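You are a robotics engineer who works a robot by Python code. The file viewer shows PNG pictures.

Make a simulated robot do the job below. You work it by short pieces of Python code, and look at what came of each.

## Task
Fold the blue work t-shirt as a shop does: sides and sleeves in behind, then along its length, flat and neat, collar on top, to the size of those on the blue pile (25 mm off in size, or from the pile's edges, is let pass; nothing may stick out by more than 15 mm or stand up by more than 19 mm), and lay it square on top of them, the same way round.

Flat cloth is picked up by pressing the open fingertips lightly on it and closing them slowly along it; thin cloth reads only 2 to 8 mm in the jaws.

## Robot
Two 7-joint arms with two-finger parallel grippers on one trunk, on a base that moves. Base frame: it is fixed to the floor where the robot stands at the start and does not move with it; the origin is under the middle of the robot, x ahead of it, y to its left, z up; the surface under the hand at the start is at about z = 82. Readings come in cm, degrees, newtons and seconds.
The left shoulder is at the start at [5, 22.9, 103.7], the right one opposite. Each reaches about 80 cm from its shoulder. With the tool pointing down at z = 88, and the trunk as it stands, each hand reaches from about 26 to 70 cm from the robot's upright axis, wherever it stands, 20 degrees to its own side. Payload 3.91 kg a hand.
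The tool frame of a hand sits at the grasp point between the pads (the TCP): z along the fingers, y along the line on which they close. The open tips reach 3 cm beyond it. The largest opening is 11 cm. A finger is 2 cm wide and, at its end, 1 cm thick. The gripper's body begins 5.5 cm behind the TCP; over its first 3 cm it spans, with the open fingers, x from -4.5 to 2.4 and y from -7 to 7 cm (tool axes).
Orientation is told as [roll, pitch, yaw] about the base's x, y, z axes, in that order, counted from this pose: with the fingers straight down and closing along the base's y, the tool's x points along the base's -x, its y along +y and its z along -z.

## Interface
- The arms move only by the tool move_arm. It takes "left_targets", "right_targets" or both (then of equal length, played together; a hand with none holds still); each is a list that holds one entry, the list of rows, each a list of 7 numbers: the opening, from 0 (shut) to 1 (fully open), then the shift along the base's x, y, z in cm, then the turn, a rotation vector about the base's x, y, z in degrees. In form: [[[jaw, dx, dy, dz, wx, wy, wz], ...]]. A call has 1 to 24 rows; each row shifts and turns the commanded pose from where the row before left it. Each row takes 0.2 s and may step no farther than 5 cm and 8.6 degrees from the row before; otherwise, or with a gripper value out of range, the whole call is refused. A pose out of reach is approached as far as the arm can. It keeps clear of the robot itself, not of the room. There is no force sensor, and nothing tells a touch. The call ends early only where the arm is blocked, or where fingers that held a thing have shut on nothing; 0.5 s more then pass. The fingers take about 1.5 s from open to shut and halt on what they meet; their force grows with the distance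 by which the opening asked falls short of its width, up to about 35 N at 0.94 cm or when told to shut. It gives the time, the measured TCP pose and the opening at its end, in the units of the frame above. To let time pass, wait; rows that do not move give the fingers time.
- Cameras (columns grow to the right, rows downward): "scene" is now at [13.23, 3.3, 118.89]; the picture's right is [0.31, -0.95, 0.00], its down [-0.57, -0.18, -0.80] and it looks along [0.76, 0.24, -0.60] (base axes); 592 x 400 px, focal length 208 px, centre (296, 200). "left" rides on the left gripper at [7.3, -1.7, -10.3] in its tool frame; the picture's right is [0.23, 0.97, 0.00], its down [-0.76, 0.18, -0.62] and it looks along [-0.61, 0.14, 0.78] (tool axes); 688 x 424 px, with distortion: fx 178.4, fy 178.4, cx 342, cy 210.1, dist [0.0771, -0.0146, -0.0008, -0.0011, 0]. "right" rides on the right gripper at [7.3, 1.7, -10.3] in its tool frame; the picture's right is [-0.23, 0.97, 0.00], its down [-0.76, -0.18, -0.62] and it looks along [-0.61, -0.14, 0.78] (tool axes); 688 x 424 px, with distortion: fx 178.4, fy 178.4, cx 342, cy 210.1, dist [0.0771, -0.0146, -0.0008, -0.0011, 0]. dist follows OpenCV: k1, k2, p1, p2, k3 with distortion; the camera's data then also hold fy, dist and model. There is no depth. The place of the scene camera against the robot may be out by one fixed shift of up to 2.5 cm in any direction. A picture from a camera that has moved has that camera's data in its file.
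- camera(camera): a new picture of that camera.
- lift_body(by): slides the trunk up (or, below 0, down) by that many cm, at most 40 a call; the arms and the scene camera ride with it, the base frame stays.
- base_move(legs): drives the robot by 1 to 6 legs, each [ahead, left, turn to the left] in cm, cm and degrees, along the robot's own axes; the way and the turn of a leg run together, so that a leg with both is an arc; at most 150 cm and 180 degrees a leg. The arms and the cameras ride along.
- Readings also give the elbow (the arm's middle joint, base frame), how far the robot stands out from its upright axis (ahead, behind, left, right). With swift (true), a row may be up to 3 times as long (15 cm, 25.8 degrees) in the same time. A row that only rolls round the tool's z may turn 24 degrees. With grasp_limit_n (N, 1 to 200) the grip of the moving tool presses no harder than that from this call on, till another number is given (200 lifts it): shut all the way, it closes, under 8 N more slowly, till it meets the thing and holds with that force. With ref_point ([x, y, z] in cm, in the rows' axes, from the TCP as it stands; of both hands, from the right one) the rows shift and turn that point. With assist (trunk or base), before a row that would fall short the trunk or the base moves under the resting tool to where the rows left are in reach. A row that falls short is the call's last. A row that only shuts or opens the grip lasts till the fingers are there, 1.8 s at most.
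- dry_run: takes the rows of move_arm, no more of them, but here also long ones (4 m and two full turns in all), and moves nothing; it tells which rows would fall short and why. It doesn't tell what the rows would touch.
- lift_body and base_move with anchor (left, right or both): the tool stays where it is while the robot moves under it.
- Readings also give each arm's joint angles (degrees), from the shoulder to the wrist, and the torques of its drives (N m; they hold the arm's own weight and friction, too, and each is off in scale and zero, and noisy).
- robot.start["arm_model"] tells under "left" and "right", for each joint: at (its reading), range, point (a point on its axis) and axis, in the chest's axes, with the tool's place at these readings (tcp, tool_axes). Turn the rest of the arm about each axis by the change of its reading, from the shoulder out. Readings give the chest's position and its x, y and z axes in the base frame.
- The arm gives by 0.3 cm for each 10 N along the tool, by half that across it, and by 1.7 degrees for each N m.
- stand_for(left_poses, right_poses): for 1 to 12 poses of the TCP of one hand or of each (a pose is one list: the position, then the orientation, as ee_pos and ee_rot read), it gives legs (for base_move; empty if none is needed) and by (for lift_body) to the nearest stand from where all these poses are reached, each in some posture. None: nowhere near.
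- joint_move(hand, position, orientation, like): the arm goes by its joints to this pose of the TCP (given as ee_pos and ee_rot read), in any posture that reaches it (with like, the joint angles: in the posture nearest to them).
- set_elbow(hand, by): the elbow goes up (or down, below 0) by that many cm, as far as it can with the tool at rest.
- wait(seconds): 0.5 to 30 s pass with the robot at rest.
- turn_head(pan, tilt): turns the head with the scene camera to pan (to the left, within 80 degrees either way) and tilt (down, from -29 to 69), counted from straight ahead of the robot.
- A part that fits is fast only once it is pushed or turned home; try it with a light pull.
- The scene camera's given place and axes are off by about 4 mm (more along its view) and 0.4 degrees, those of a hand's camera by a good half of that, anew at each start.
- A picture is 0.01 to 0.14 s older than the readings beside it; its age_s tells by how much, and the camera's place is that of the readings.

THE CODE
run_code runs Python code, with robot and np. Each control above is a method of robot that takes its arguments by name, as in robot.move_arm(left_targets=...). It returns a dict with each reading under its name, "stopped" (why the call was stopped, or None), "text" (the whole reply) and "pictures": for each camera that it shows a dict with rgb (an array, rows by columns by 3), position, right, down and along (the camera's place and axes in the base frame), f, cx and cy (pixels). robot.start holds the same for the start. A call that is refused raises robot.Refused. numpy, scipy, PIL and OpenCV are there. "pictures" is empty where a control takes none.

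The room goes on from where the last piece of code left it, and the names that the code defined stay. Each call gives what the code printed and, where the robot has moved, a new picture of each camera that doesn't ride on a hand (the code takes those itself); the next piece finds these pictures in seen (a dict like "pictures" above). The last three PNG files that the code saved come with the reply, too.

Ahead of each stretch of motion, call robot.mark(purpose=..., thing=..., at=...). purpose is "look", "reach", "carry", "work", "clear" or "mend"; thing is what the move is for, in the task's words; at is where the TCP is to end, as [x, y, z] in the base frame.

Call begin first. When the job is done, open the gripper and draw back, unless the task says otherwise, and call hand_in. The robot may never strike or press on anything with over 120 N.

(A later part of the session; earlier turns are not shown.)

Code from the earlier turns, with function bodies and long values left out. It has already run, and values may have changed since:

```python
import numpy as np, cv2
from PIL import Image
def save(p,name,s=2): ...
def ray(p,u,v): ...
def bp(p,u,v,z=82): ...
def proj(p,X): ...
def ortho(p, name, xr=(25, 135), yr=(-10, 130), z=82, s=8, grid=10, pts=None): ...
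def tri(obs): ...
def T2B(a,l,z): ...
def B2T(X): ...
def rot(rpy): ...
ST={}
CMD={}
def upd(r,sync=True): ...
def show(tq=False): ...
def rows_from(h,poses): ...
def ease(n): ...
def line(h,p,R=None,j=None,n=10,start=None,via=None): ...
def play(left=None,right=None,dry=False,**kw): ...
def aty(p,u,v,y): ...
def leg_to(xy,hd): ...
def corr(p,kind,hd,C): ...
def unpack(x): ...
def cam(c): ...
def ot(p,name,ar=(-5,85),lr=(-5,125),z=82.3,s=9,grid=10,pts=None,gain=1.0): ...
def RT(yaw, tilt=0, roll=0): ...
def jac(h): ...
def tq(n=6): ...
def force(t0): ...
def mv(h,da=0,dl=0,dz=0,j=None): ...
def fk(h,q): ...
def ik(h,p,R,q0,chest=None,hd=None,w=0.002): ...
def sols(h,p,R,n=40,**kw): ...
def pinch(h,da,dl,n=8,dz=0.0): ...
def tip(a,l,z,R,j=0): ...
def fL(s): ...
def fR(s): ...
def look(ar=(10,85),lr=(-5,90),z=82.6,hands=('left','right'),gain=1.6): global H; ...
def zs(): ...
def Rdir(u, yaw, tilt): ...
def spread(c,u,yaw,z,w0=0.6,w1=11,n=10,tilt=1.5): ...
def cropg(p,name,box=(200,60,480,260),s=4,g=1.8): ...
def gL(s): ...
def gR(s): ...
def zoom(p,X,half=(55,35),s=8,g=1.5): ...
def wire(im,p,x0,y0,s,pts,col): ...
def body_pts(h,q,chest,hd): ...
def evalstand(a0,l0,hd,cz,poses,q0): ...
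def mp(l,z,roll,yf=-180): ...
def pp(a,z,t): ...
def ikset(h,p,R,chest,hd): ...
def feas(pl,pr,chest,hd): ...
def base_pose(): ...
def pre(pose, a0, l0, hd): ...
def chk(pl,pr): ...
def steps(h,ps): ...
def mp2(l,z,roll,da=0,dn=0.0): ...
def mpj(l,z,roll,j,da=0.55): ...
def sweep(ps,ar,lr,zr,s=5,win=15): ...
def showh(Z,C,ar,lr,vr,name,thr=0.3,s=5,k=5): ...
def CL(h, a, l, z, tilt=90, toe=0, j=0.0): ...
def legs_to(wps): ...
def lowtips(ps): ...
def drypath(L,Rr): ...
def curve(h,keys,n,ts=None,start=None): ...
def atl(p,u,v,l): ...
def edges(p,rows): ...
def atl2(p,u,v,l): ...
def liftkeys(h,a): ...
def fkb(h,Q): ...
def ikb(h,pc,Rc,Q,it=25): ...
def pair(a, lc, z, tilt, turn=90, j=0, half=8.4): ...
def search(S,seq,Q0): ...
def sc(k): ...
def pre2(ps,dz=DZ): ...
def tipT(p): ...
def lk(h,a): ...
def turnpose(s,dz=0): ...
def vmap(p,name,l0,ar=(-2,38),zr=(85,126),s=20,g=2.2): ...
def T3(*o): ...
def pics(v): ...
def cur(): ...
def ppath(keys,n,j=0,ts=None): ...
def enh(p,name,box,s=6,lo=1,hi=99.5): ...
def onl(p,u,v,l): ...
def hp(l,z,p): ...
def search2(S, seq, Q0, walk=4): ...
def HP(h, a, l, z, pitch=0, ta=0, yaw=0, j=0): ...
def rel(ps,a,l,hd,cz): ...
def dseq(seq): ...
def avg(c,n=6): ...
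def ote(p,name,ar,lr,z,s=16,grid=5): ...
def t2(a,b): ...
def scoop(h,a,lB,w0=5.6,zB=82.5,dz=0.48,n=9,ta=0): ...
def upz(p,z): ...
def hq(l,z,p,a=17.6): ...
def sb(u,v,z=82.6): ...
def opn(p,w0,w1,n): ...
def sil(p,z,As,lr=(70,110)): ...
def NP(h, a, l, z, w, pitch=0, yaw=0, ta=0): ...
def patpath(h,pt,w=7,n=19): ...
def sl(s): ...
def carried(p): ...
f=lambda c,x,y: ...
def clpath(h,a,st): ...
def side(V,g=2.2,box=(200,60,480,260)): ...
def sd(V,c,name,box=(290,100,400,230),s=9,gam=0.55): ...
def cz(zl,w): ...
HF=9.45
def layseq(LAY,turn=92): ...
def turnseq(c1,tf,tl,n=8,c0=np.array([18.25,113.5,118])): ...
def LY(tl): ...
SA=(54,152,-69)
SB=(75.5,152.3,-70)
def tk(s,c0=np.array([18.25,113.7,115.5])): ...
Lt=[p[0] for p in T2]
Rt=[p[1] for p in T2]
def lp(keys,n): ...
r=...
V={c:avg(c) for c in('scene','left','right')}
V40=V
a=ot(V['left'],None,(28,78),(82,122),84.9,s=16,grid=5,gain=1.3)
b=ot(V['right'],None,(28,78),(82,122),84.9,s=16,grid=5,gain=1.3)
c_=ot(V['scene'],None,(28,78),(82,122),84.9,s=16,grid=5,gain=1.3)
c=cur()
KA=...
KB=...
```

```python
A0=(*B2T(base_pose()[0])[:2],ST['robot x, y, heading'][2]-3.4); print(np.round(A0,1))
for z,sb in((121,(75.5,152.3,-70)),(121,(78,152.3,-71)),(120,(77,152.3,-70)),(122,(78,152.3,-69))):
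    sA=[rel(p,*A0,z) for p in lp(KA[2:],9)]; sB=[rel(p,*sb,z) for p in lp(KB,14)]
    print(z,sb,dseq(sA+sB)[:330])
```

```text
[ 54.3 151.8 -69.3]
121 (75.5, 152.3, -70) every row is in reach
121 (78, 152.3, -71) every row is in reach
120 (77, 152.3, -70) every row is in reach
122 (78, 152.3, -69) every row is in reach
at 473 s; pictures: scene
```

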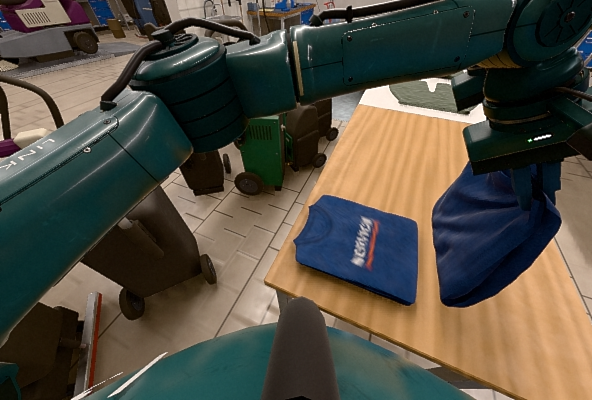

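```python
r=robot.lift_body(by=-5.2); upd(r); print(r['stopped']); show(); print(cur().round(1))
V={c:avg(c) for c in('scene','left','right')}; V41=V
cropg(V['scene'],'s.png',box=(280,130,580,340),s=4,g=1.7)
for c in('left','right'):
    q=dict(V[c]); q['rgb']=np.clip(q['rgb'][::-1,::-1]*1.5,0,255); save(q,c[0]+'.png')
```

```text
None
left T [ 38.91 109.89 115.87] cmd [ 38.91 109.89 115.87] rot [-36.8, 1.2, -84.4] w 0.77 q [98.6, -19.1, -79.7, 65.6, 110.1, -66.7, 65.8] elb [110.99, 125.29, 125.71] 
right T [ 39.61  91.03 115.9 ] cmd [ 39.61  91.03 115.9 ] rot [36.7, 1.1, 94.9] w 0.76 q [120.6, 33.8, -123.0, 75.0, 93.8, -111.3, -131.4] elb [63.81, 109.31, 133.6] 
t 473.9 base [87.53, 151.56, -65.9] chest [87.42, 151.22, 121.01] out [62.0, 30.0, 30.0, 46.0] stopped None
[ 37.5 100.4 113.5  36.8  92.1   9.5]
at 474 s; pictures: scene, s.png, l.png, r.png
```

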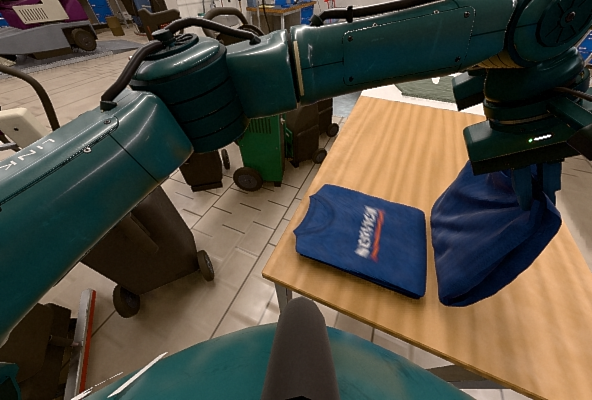

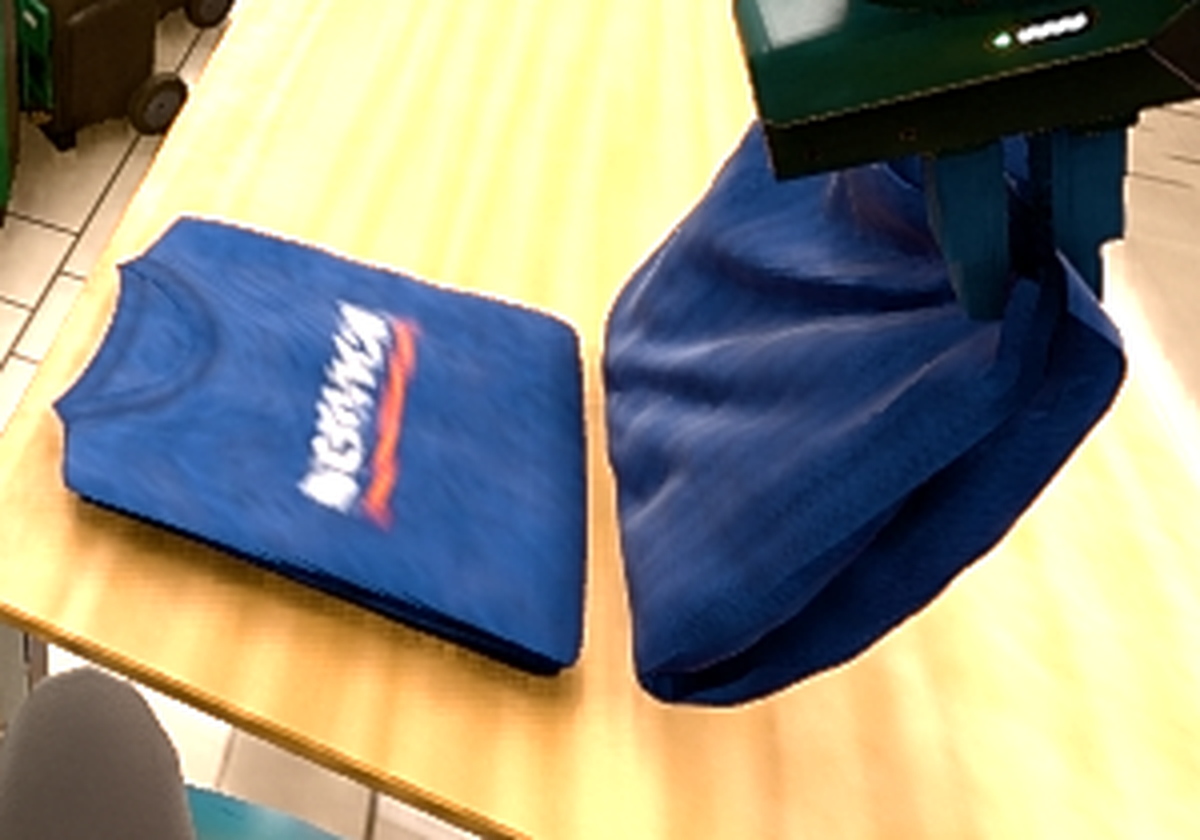

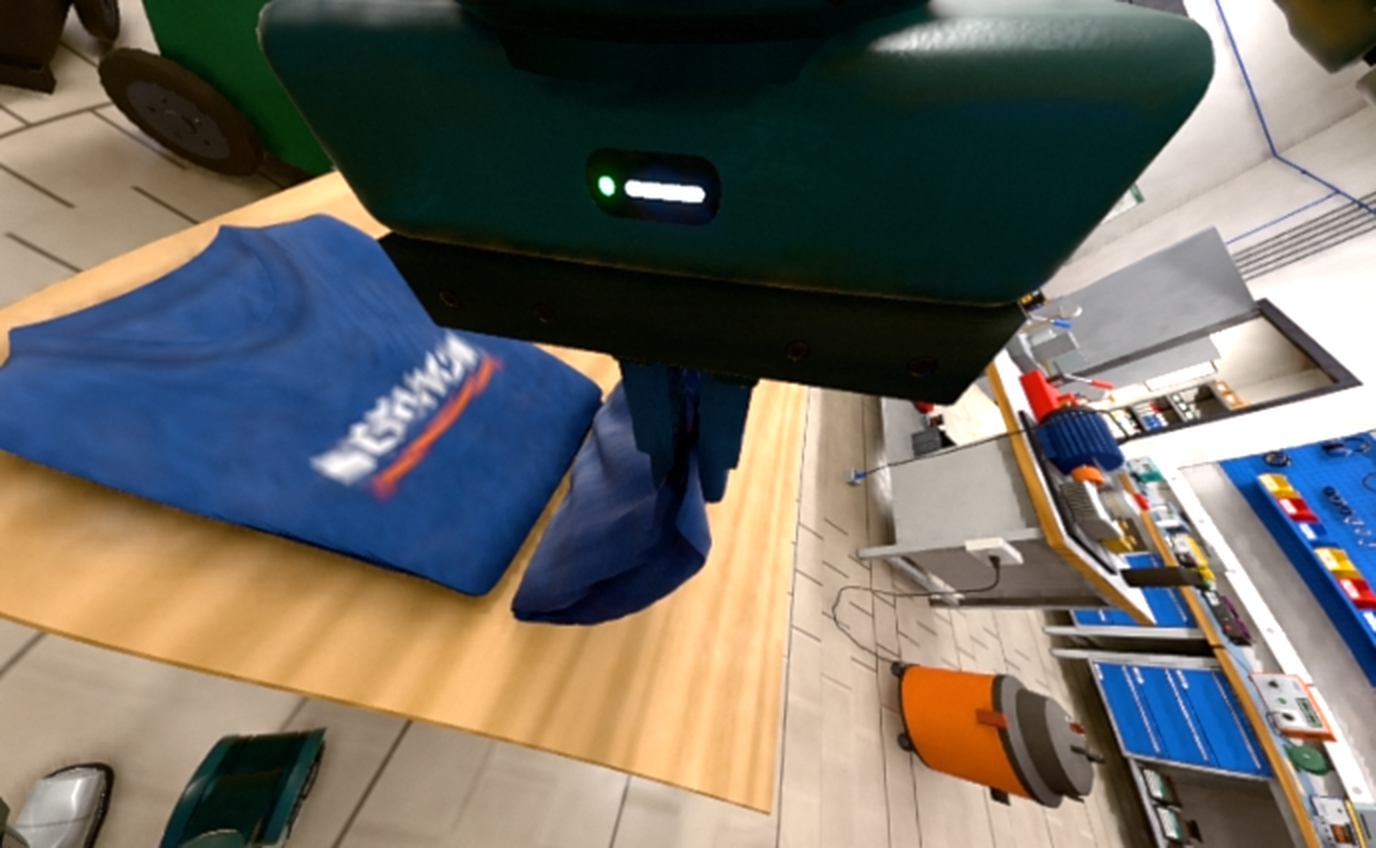

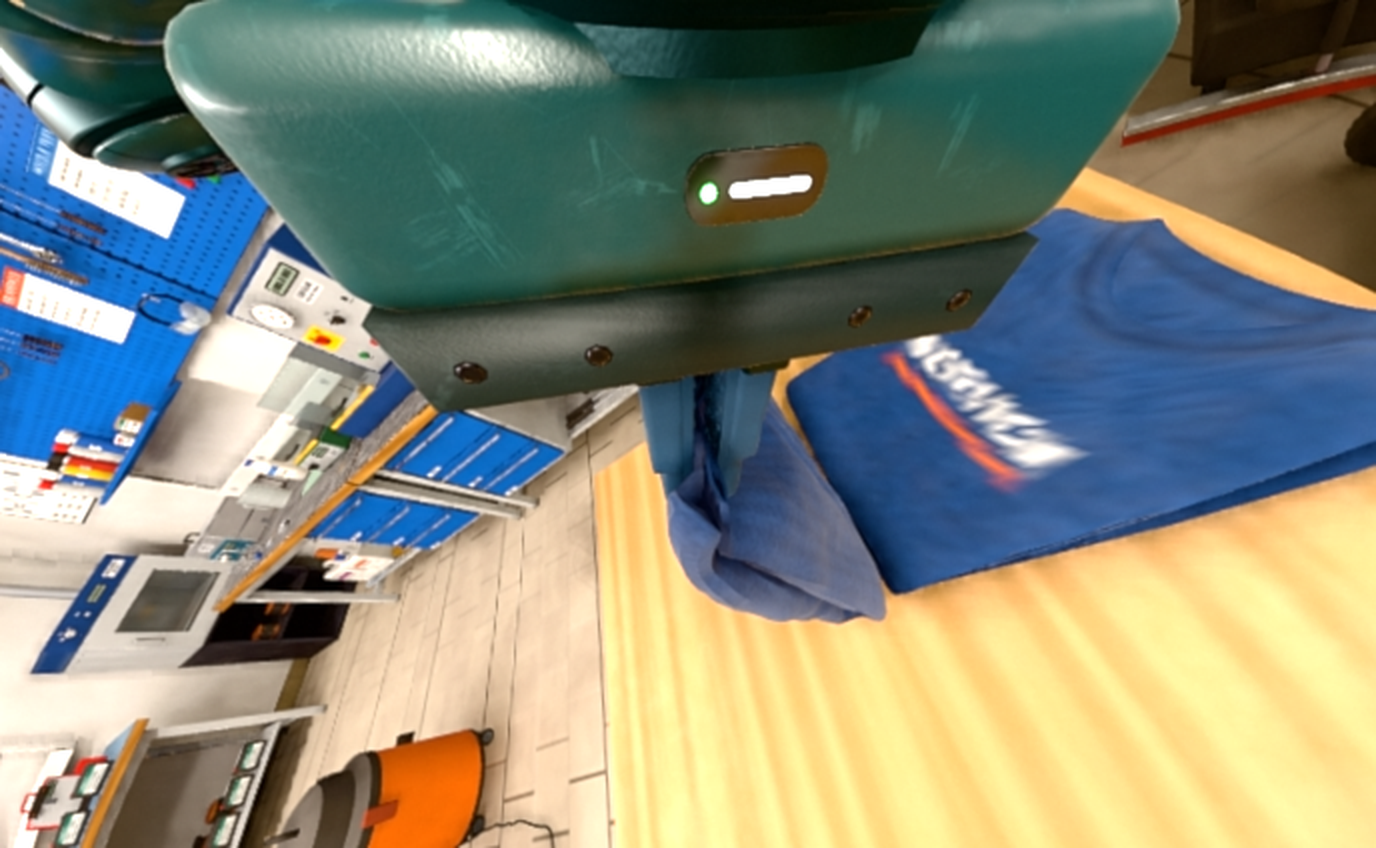

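```python
K=[(39,100.75,112.2,39,92,HF),(42,100.9,111,42,92,HF),(46,101.1,108.3,44,92,HF),(49,101.2,105.6,45,92,HF)]
L,Rr=ppath(K,14,ts=[0,.16,.4,.73,1]); t=drypath(L,Rr); print(t)
if t.startswith('every'):
    r=play(L,Rr); show(); print(cur().round(1))
    V={c:avg(c) for c in('scene','left','right')}; V42=V
    cropg(V['scene'],'s.png',box=(280,130,580,340),s=4,g=1.7)
    for c in('left','right'):
        q=dict(V[c]); q['rgb']=np.clip(q['rgb'][::-1,::-1]*1.5,0,255); save(q,c[0]+'.png')
```

```text
every row is in reach
left T [ 50.81 110.72 107.68] cmd [ 50.79 110.72 107.72] rot [-44.9, 0.0, -84.4] w 0.77 q [83.2, 6.6, -82.9, 91.0, 104.5, -56.2, 59.5] elb [124.48, 128.61, 118.01] 
right T [ 51.44  91.85 107.61] cmd [ 51.45  91.83 107.72] rot [44.9, 0.2, 95.3] w 0.76 q [105.1, 11.5, -123.2, 57.8, 94.7, -111.7, -124.6] elb [76.69, 108.09, 128.39] 
t 480.7 base [87.53, 151.56, -65.9] chest [87.4, 151.19, 121.46] out [66.0, 30.0, 30.0, 35.0] stopped None
[ 49.  101.2 105.6  45.   92.    9.4]
at 481 s; pictures: scene, s.png, l.png, r.png
```

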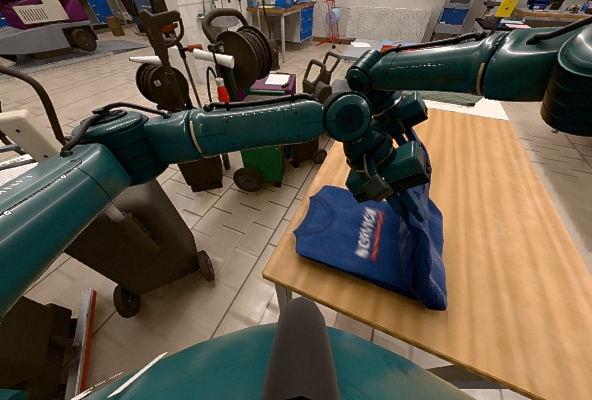

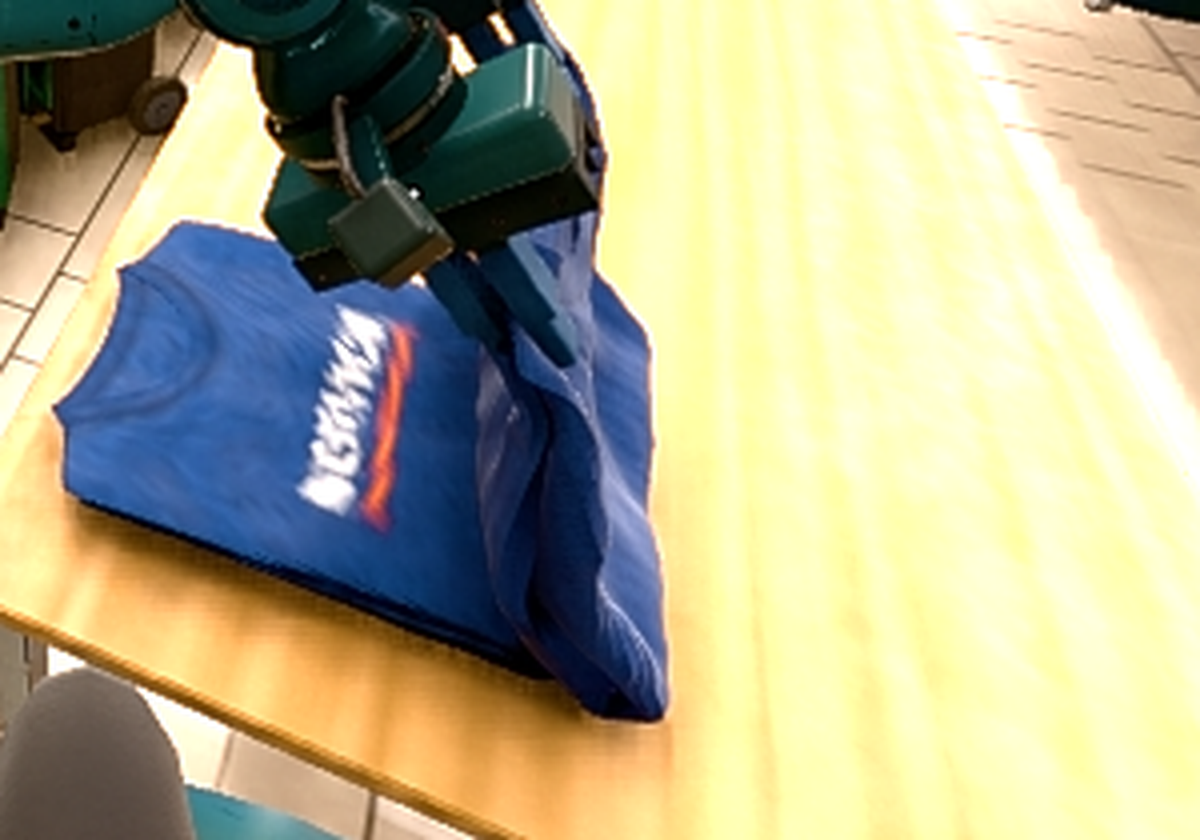

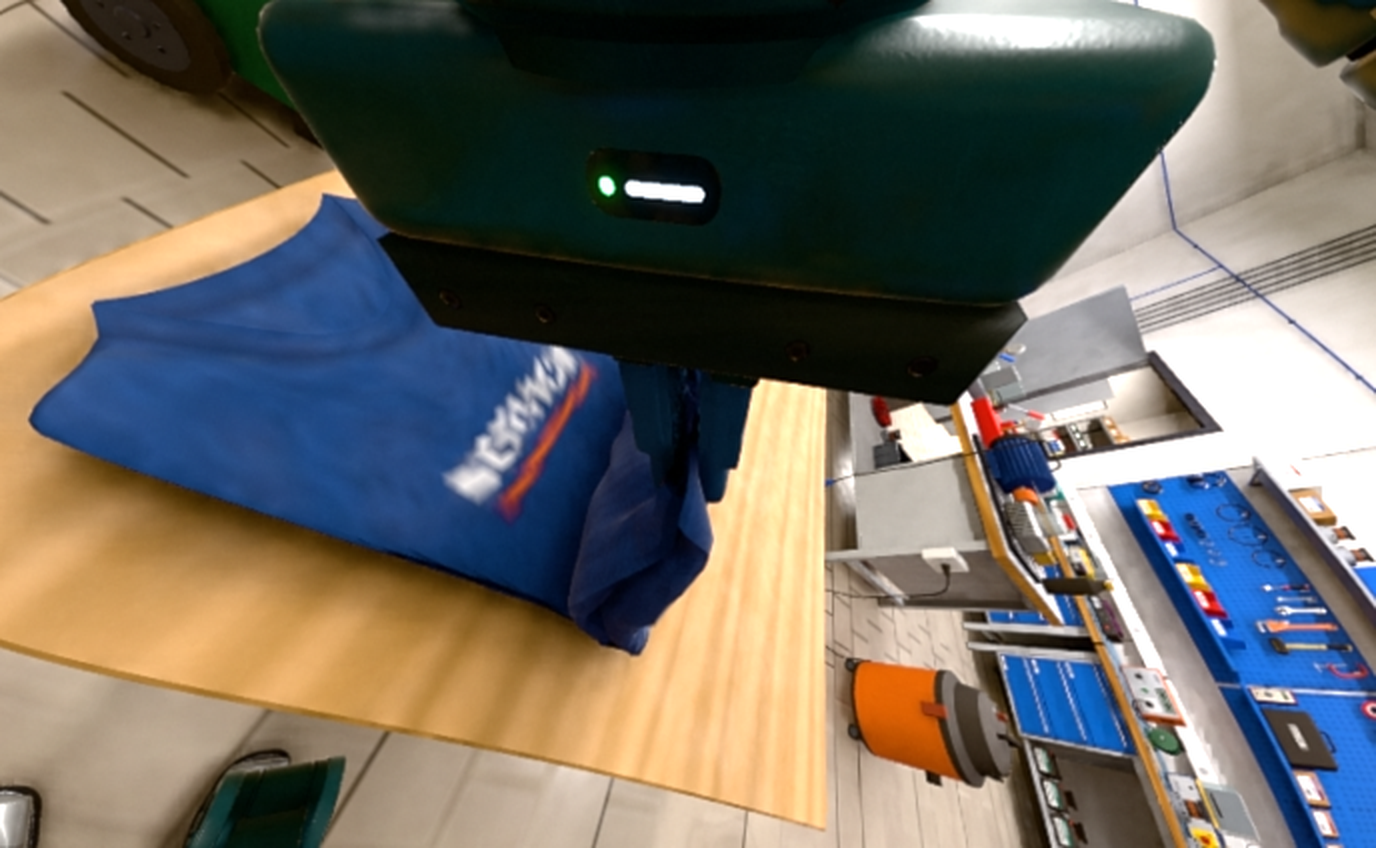

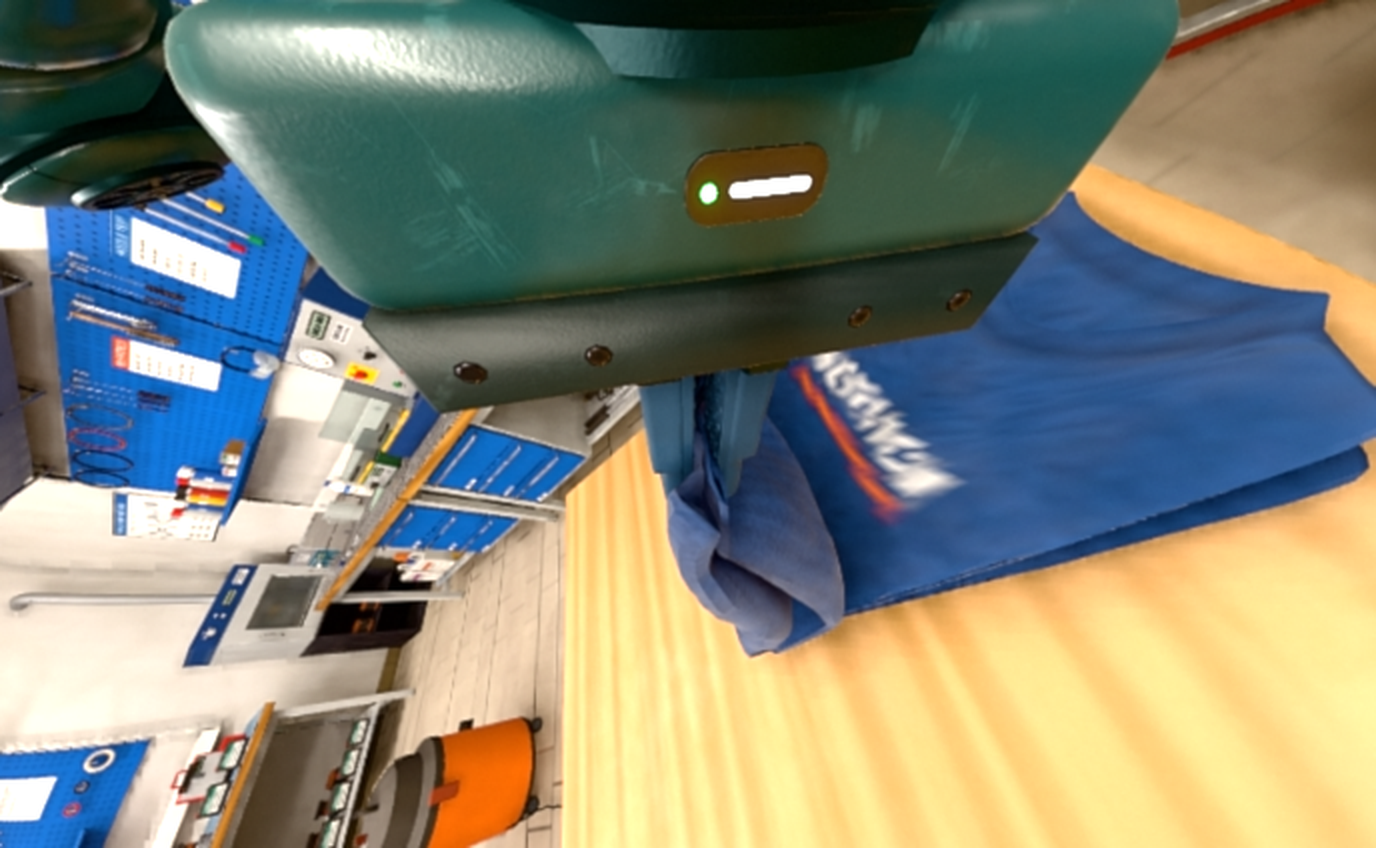

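```python
K=[(52.5,101.3,104.6,47,92,HF),(55.5,101.4,103.0,49,92,HF)]
L,Rr=ppath(K,10); t=drypath(L,Rr); print(t)
if t.startswith('every'):
    r=play(L,Rr); show(); print(cur().round(1))
    V={c:avg(c) for c in('scene','left','right')}; V43=V
    cropg(V['scene'],'s.png',box=(280,130,580,340),s=4,g=1.7)
    a=ot(V41['scene'],None,(28,78),(82,122),84.9,s=16,grid=5,gain=1.3); b=ot(V['scene'],None,(28,78),(82,122),84.9,s=16,grid=5,gain=1.3); c_=ot(V['left'],None,(28,78),(82,122),84.9,s=16,grid=5,gain=1.3)
    Image.fromarray(np.hstack([a,b,c_])).save('m.png')
```

```text
every row is in reach
left T [ 57.48 110.9  104.94] cmd [ 57.43 110.92 104.97] rot [-48.7, -0.1, -84.7] w 0.77 q [76.2, 18.0, -80.3, 95.3, 106.9, -56.6, 49.0] elb [129.4, 132.51, 114.59] 
right T [ 58.06  92.05 104.84] cmd [ 58.09  92.03 104.97] rot [48.8, 0.0, 95.6] w 0.76 q [95.1, -5.5, -124.1, 32.3, 91.1, -114.9, -132.5] elb [85.4, 111.21, 123.1] 
t 483.9 base [87.53, 151.56, -65.9] chest [87.41, 151.18, 121.46] out [69.0, 30.0, 36.0, 30.0] stopped None
[ 55.5 101.4 103.   49.   92.    9.4]
at 484 s; pictures: scene, s.png, m.png
```

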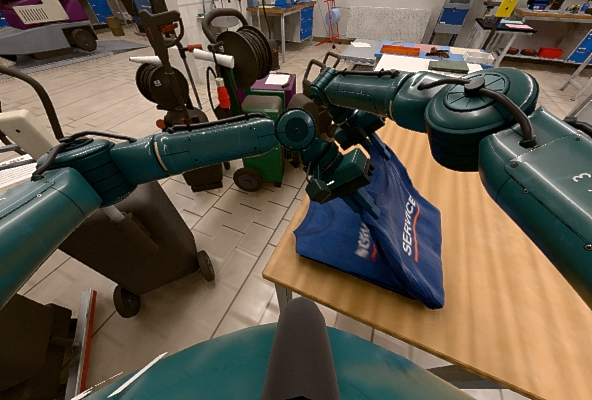

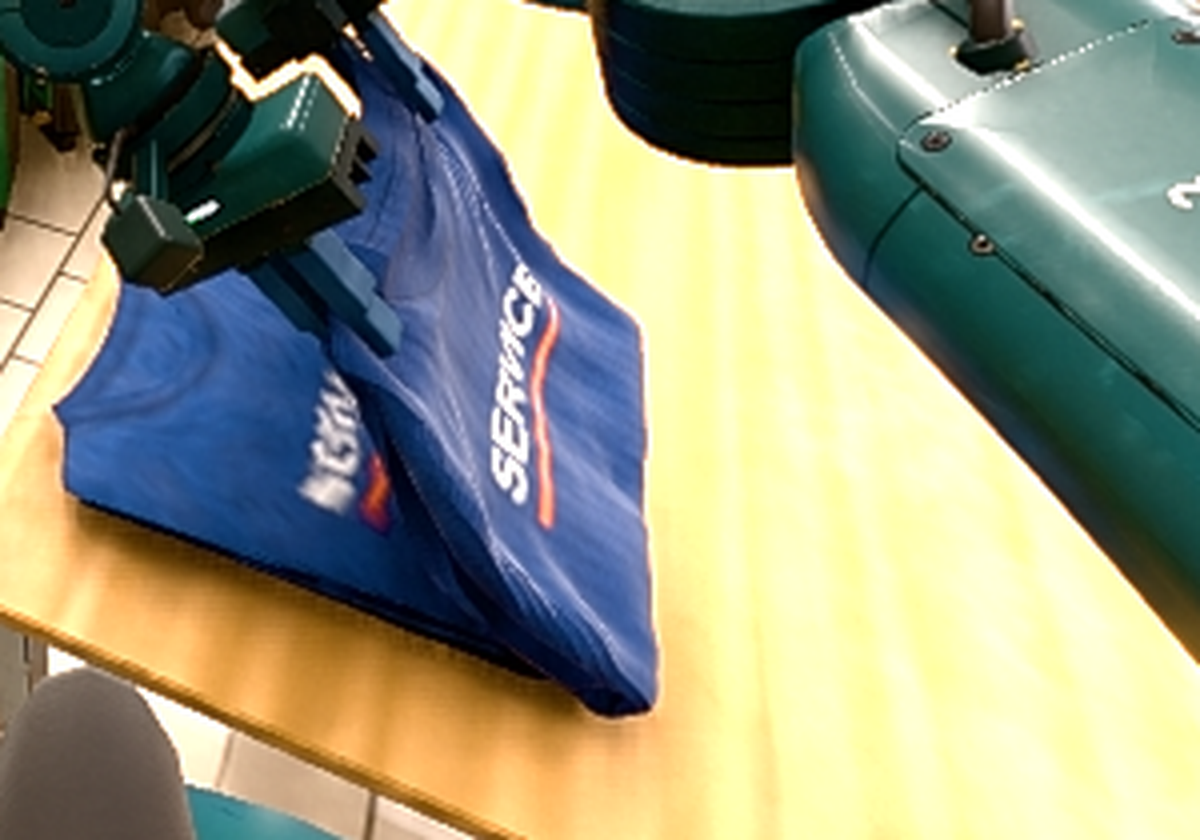

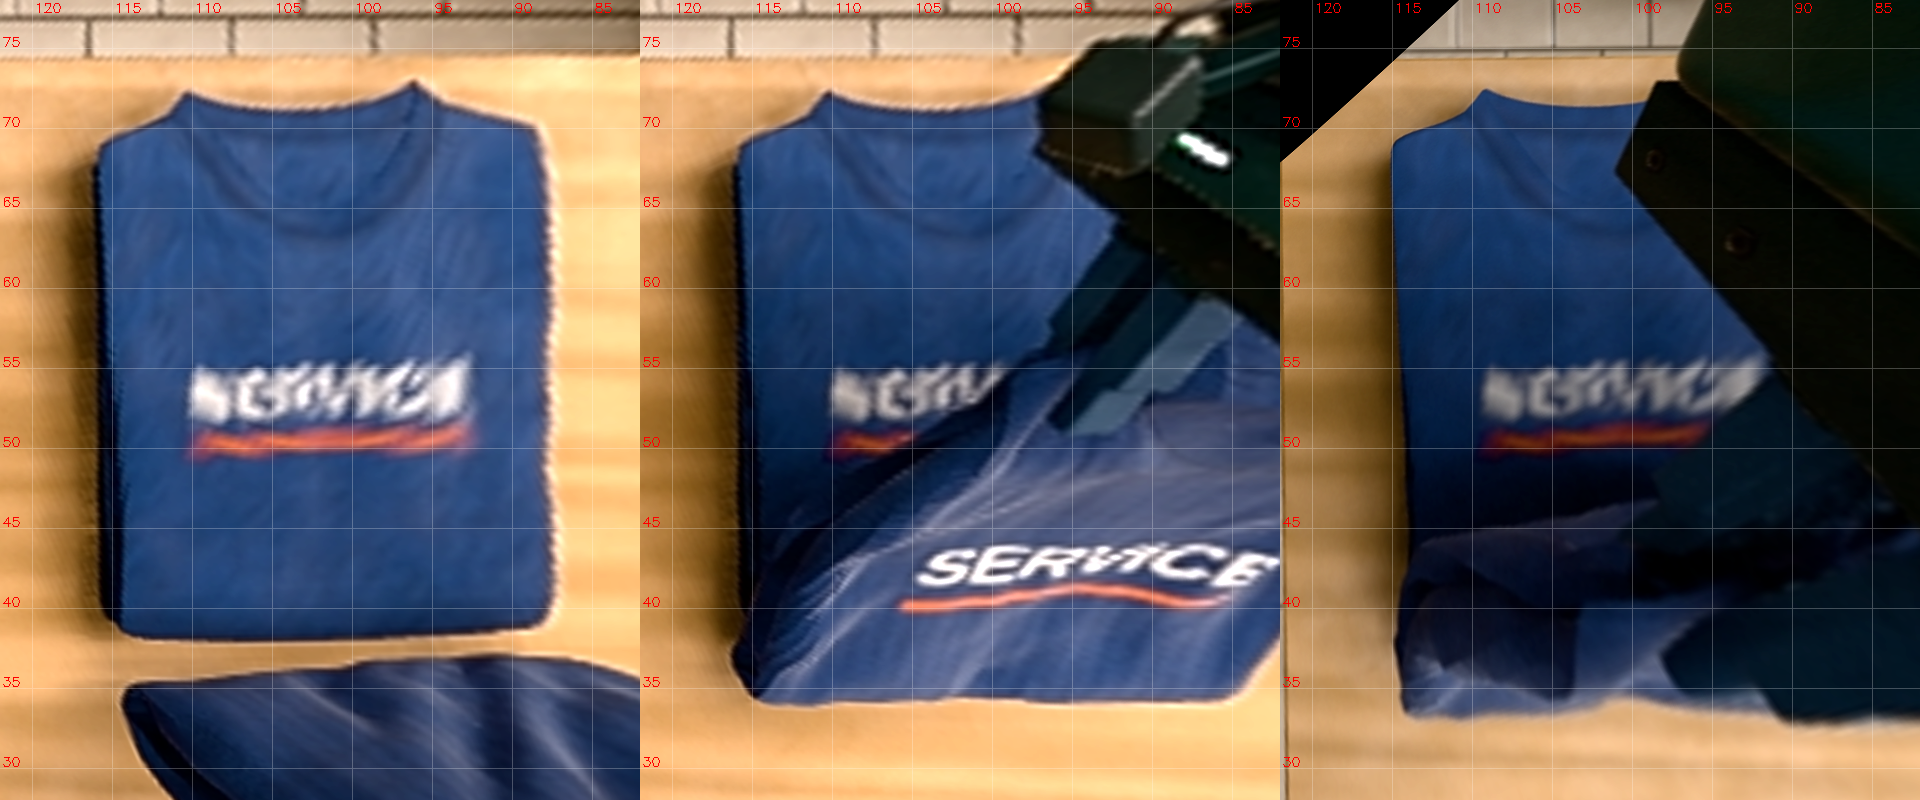

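```python
P0=(tuple(CMD['left']),tuple(CMD['right'])); cz_=ST['chest position'][2]
KB=[(55.5,101.4,103,49),(59,101.55,101.3,51),(62,101.7,96.5,53),(64.5,101.8,91.5,55),(66.5,101.8,87.2,57),(69.5,101.9,87.6,56),(74,102.1,90,53)]
for sb in((76,152.3,-70),(78,152.3,-71),(79,152.3,-74)):
    st=[rel(P0,*(np.array(A0)+(np.array(sb)-A0)*s),cz_) for s in np.linspace(0,1,7)[1:]]
    print(sb,dseq(st+[rel(p,*sb,cz_) for p in lp(KB,15)[1:]])[:330])
```

```text
(76, 152.3, -70) every row is in reach
(78, 152.3, -71) every row is in reach
(79, 152.3, -74) every row is in reach
at 486 s; pictures: scene
```

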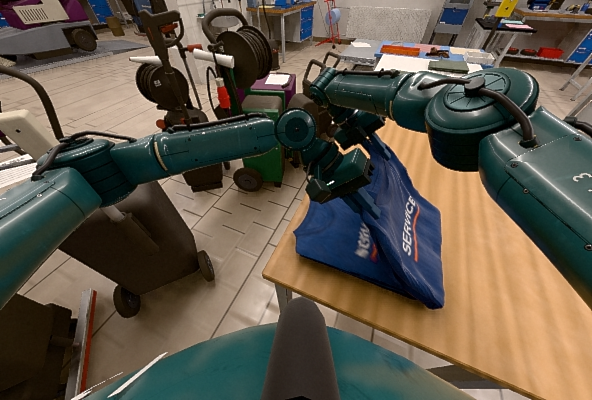

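```python
p=V43['scene']
for n_,u,v in[('squeegee far',96,291),('squeegee near',88,398),('bin wheel',128,316),('bin wheel2',208,280),('table leg',283,322)]: print(n_,B2T(bp(p,u,v,1.0)).round(0))
print('console',B2T(tri([(V43['scene'],38,140),(V40['scene'],20,160)])[0]).round(0))
ot(p,'m.png',ar=(0,220),lr=(40,220),z=0,s=4,grid=20,gain=1.5)
```

```text
squeegee far [188. 148.   1.]
squeegee near [145. 181.   1.]
bin wheel [158. 150.   1.]
bin wheel2 [130. 115.   1.]
table leg [ 76. 117.   1.]
console [ 83. 136. 127.]
at 486 s; pictures: m.png
```

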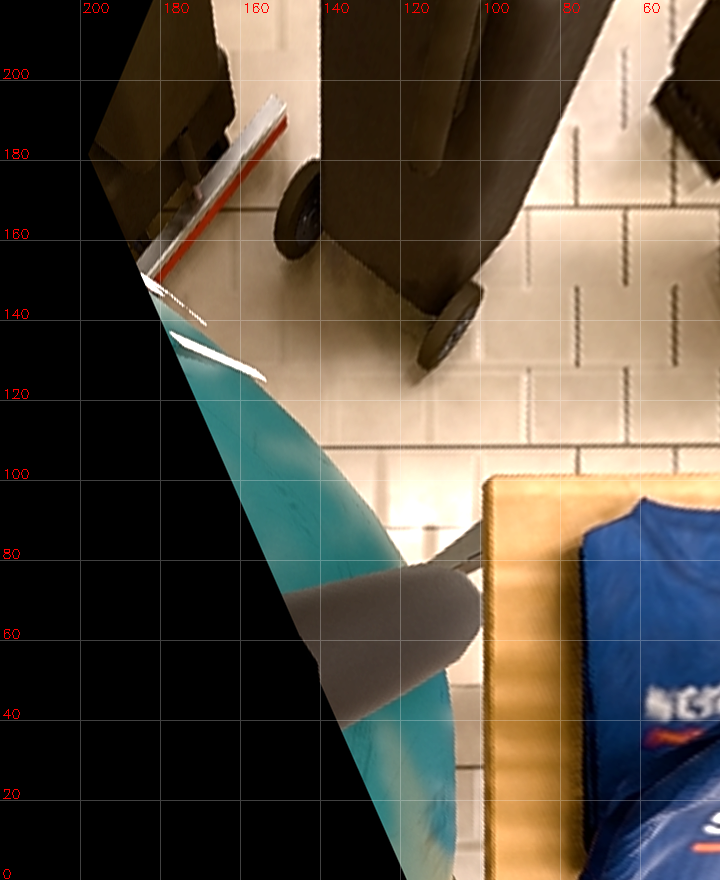

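```python
ims=[np.clip(W['scene']['rgb'][40:240,0:130]*1.5,0,255).astype(np.uint8) for W in(V40,V41,V43)]
im=Image.fromarray(np.hstack(ims)); im.resize((im.width*4,im.height*4),Image.LANCZOS).save('s.png')
q=dict(V43['right']); q['rgb']=np.clip(q['rgb'][::-1,::-1]*1.5,0,255); save(q,'r.png')
```

```text
at 486 s; pictures: s.png, r.png
```

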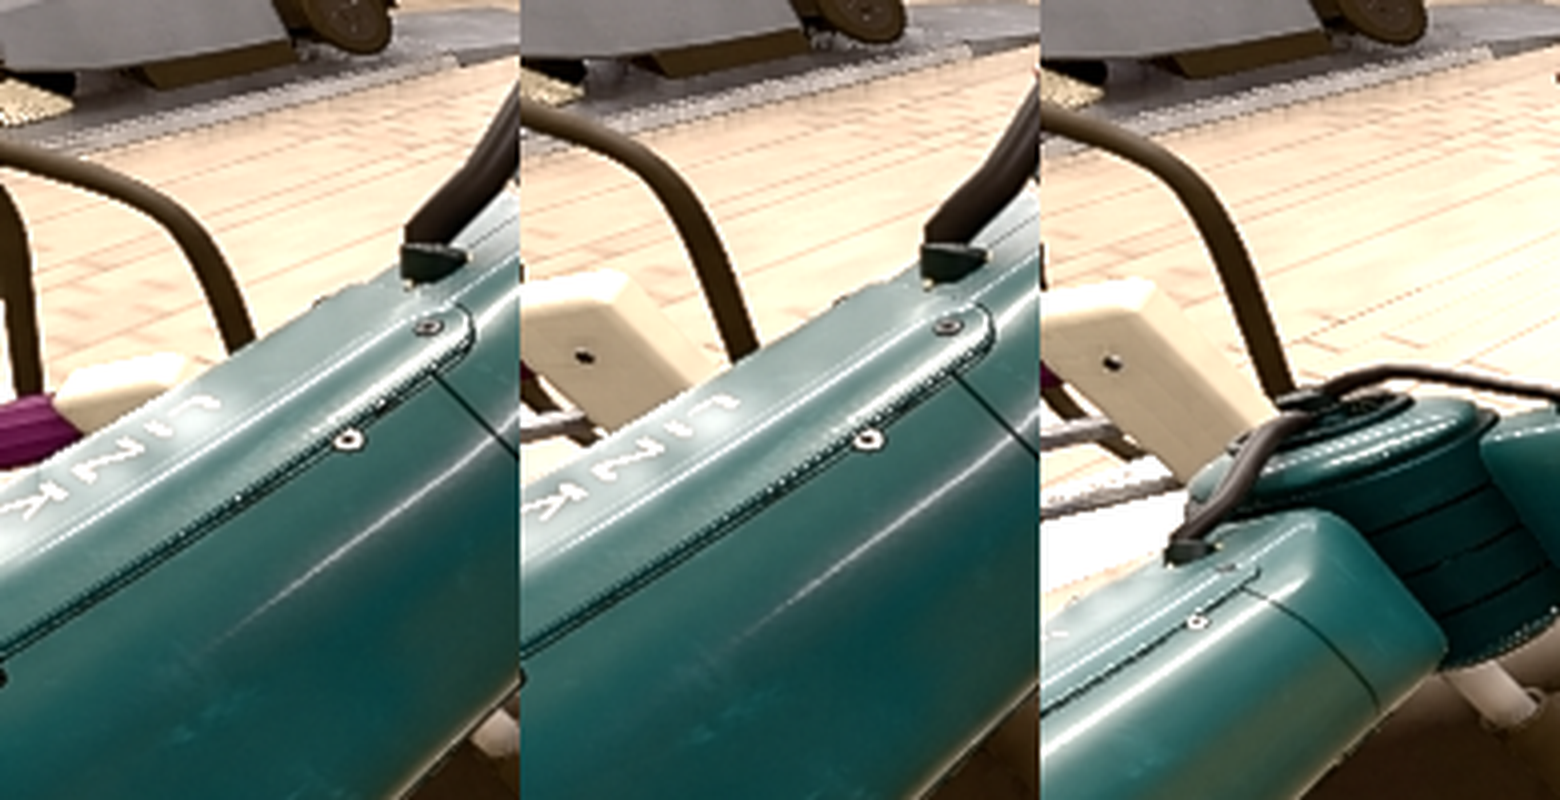

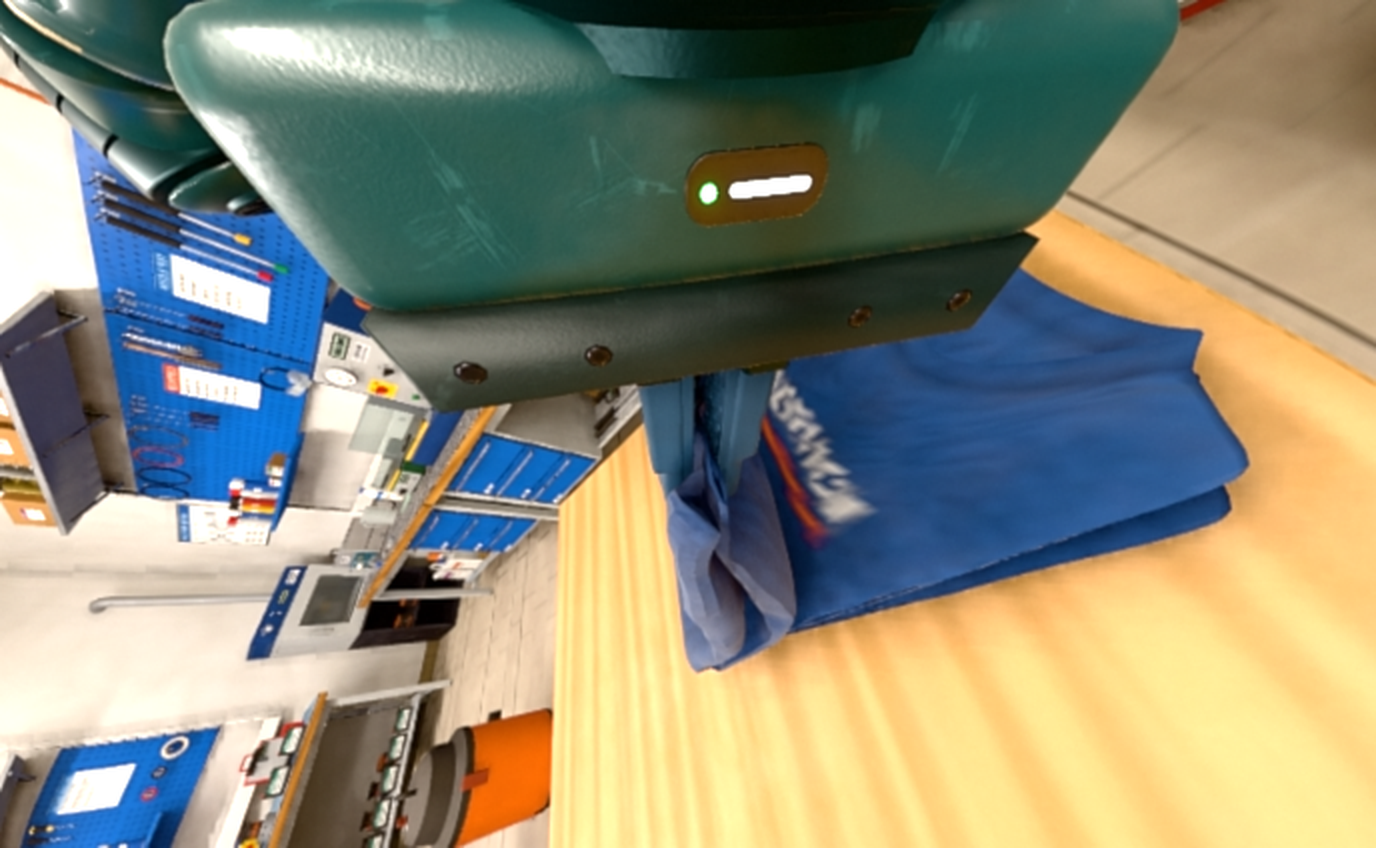

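```python
for n_,a,b in[('cream top',(44.5,128.5),(25.5,108)),('bar bend',(42.5,90),(35,81))]:
    X,e=tri([(V40['scene'],*a),(V41['scene'],*b)]); print(n_,B2T(X).round(0),e)
Qn_={h:np.array(ST[h+'_joint angles']) for h in('left','right')}
for sb in((72,152.3,-68),(76,152.3,-70),(79,152.3,-74)):
    Q=Qn_
    for s in np.linspace(0,1,5)[1:]:
        k=search(np.array([[*(np.array(A0)+(np.array(sb)-A0)*s),cz_]]),[P0],Q)[0]; Q={h:k['Q'][h][0] for h in Q}
    res=search(np.array([[*sb,cz_]]),lp(KB,6),Q)
    for k in res[::1]:
        W=[B2T(T2B(sb[0],sb[1],cz_)+rot([0,0,sb[2]+3.4]).apply(q)) for q in k['P'][0][0]]; W=np.array(W)
        print(sb,k['e'].round(2),'elbow',W[4].round(0),'max a',W[W[:,0].argmax()].round(0))
```

```text
cream top [136. 121. 112.] [0.04, 0.04]
bar bend [258.  77.  88.] [0.01, 0.01]
(72, 152.3, -68) [0.] elbow [ 98. 126. 116.] max a [ 98. 126. 116.]
(72, 152.3, -68) [0.] elbow [103. 127. 114.] max a [103. 127. 114.]
(72, 152.3, -68) [0.] elbow [105. 129. 110.] max a [105. 129. 110.]
(72, 152.3, -68) [0.] elbow [106. 131. 106.] max a [106. 131. 106.]
(72, 152.3, -68) [0.74] elbow [108. 133. 105.] max a [108. 133. 105.]
(72, 152.3, -68) [1.88] elbow [112. 134. 107.] max a [112. 134. 107.]
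(76, 152.3, -70) [0.] elbow [ 99. 125. 117.] max a [ 99. 146. 120.]
(76, 152.3, -70) [0.] elbow [104. 126. 114.] max a [104. 126. 114.]
(76, 152.3, -70) [0.] elbow [106. 127. 110.] max a [106. 127. 110.]
(76, 152.3, -70) [0.] elbow [107. 129. 107.] max a [107. 129. 107.]
(76, 152.3, -70) [0.] elbow [110. 131. 105.] max a [110. 131. 105.]
(76, 152.3, -70) [0.21] elbow [114. 132. 108.] max a [114. 132. 108.]
(79, 152.3, -74) [0.] elbow [ 99. 123. 117.] max a [102. 145. 120.]
(79, 152.3, -74) [0.] elbow [105. 124. 115.] max a [105. 124. 115.]
(79, 152.3, -74) [0.] elbow [107. 125. 111.] max a [107. 125. 111.]
(79, 152.3, -74) [0.] elbow [108. 127. 107.] max a [108. 127. 107.]
(79, 152.3, -74) [0.] elbow [111. 129. 105.] max a [111. 129. 105.]
(79, 152.3, -74) [0.09] elbow [116. 129. 108.] max a [116. 129. 108.]
at 486 s; pictures: none, as the robot has not moved
```

```python
SB=(76.5,152.4,-70.5)
r=robot.base_move(legs=legs_to([SB]),anchor='both'); upd(r); print(r['stopped']); show(); print(cur().round(1))
V={c:avg(c) for c in('scene','left','right')}; V44=V
cropg(V['scene'],'s.png',box=(300,130,592,340),s=4,g=1.7)
a=ot(V['scene'],None,(28,78),(82,122),84.9,s=16,grid=5,gain=1.3); b=ot(V['left'],None,(28,78),(82,122),84.9,s=16,grid=5,gain=1.5); c_=ot(V['right'],None,(28,78),(82,122),84.9,s=16,grid=5,gain=1.5)
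Image.fromarray(np.hstack([a,b,c_])).save('m.png')
```

```text
None
left T [ 57.22 110.72 104.93] cmd [ 57.22 110.72 104.93] rot [-49.0, 0.0, -84.7] w 0.77 q [79.1, -17.1, -86.0, 71.0, 98.4, -48.0, 62.1] elb [133.29, 126.82, 116.11] 
right T [ 57.91  91.86 104.92] cmd [ 57.91  91.86 104.92] rot [49.1, 0.2, 95.4] w 0.76 q [109.3, 31.6, -131.2, 77.8, 86.0, -105.4, -125.0] elb [86.6, 109.5, 129.2] 
t 491.5 base [109.3, 152.96, -67.1] chest [109.24, 152.99, 121.43] out [62.0, 30.0, 30.0, 45.0] stopped None
[ 55.3 101.2 103.   49.   92.1   9.4]
at 492 s; pictures: scene, s.png, m.png
```

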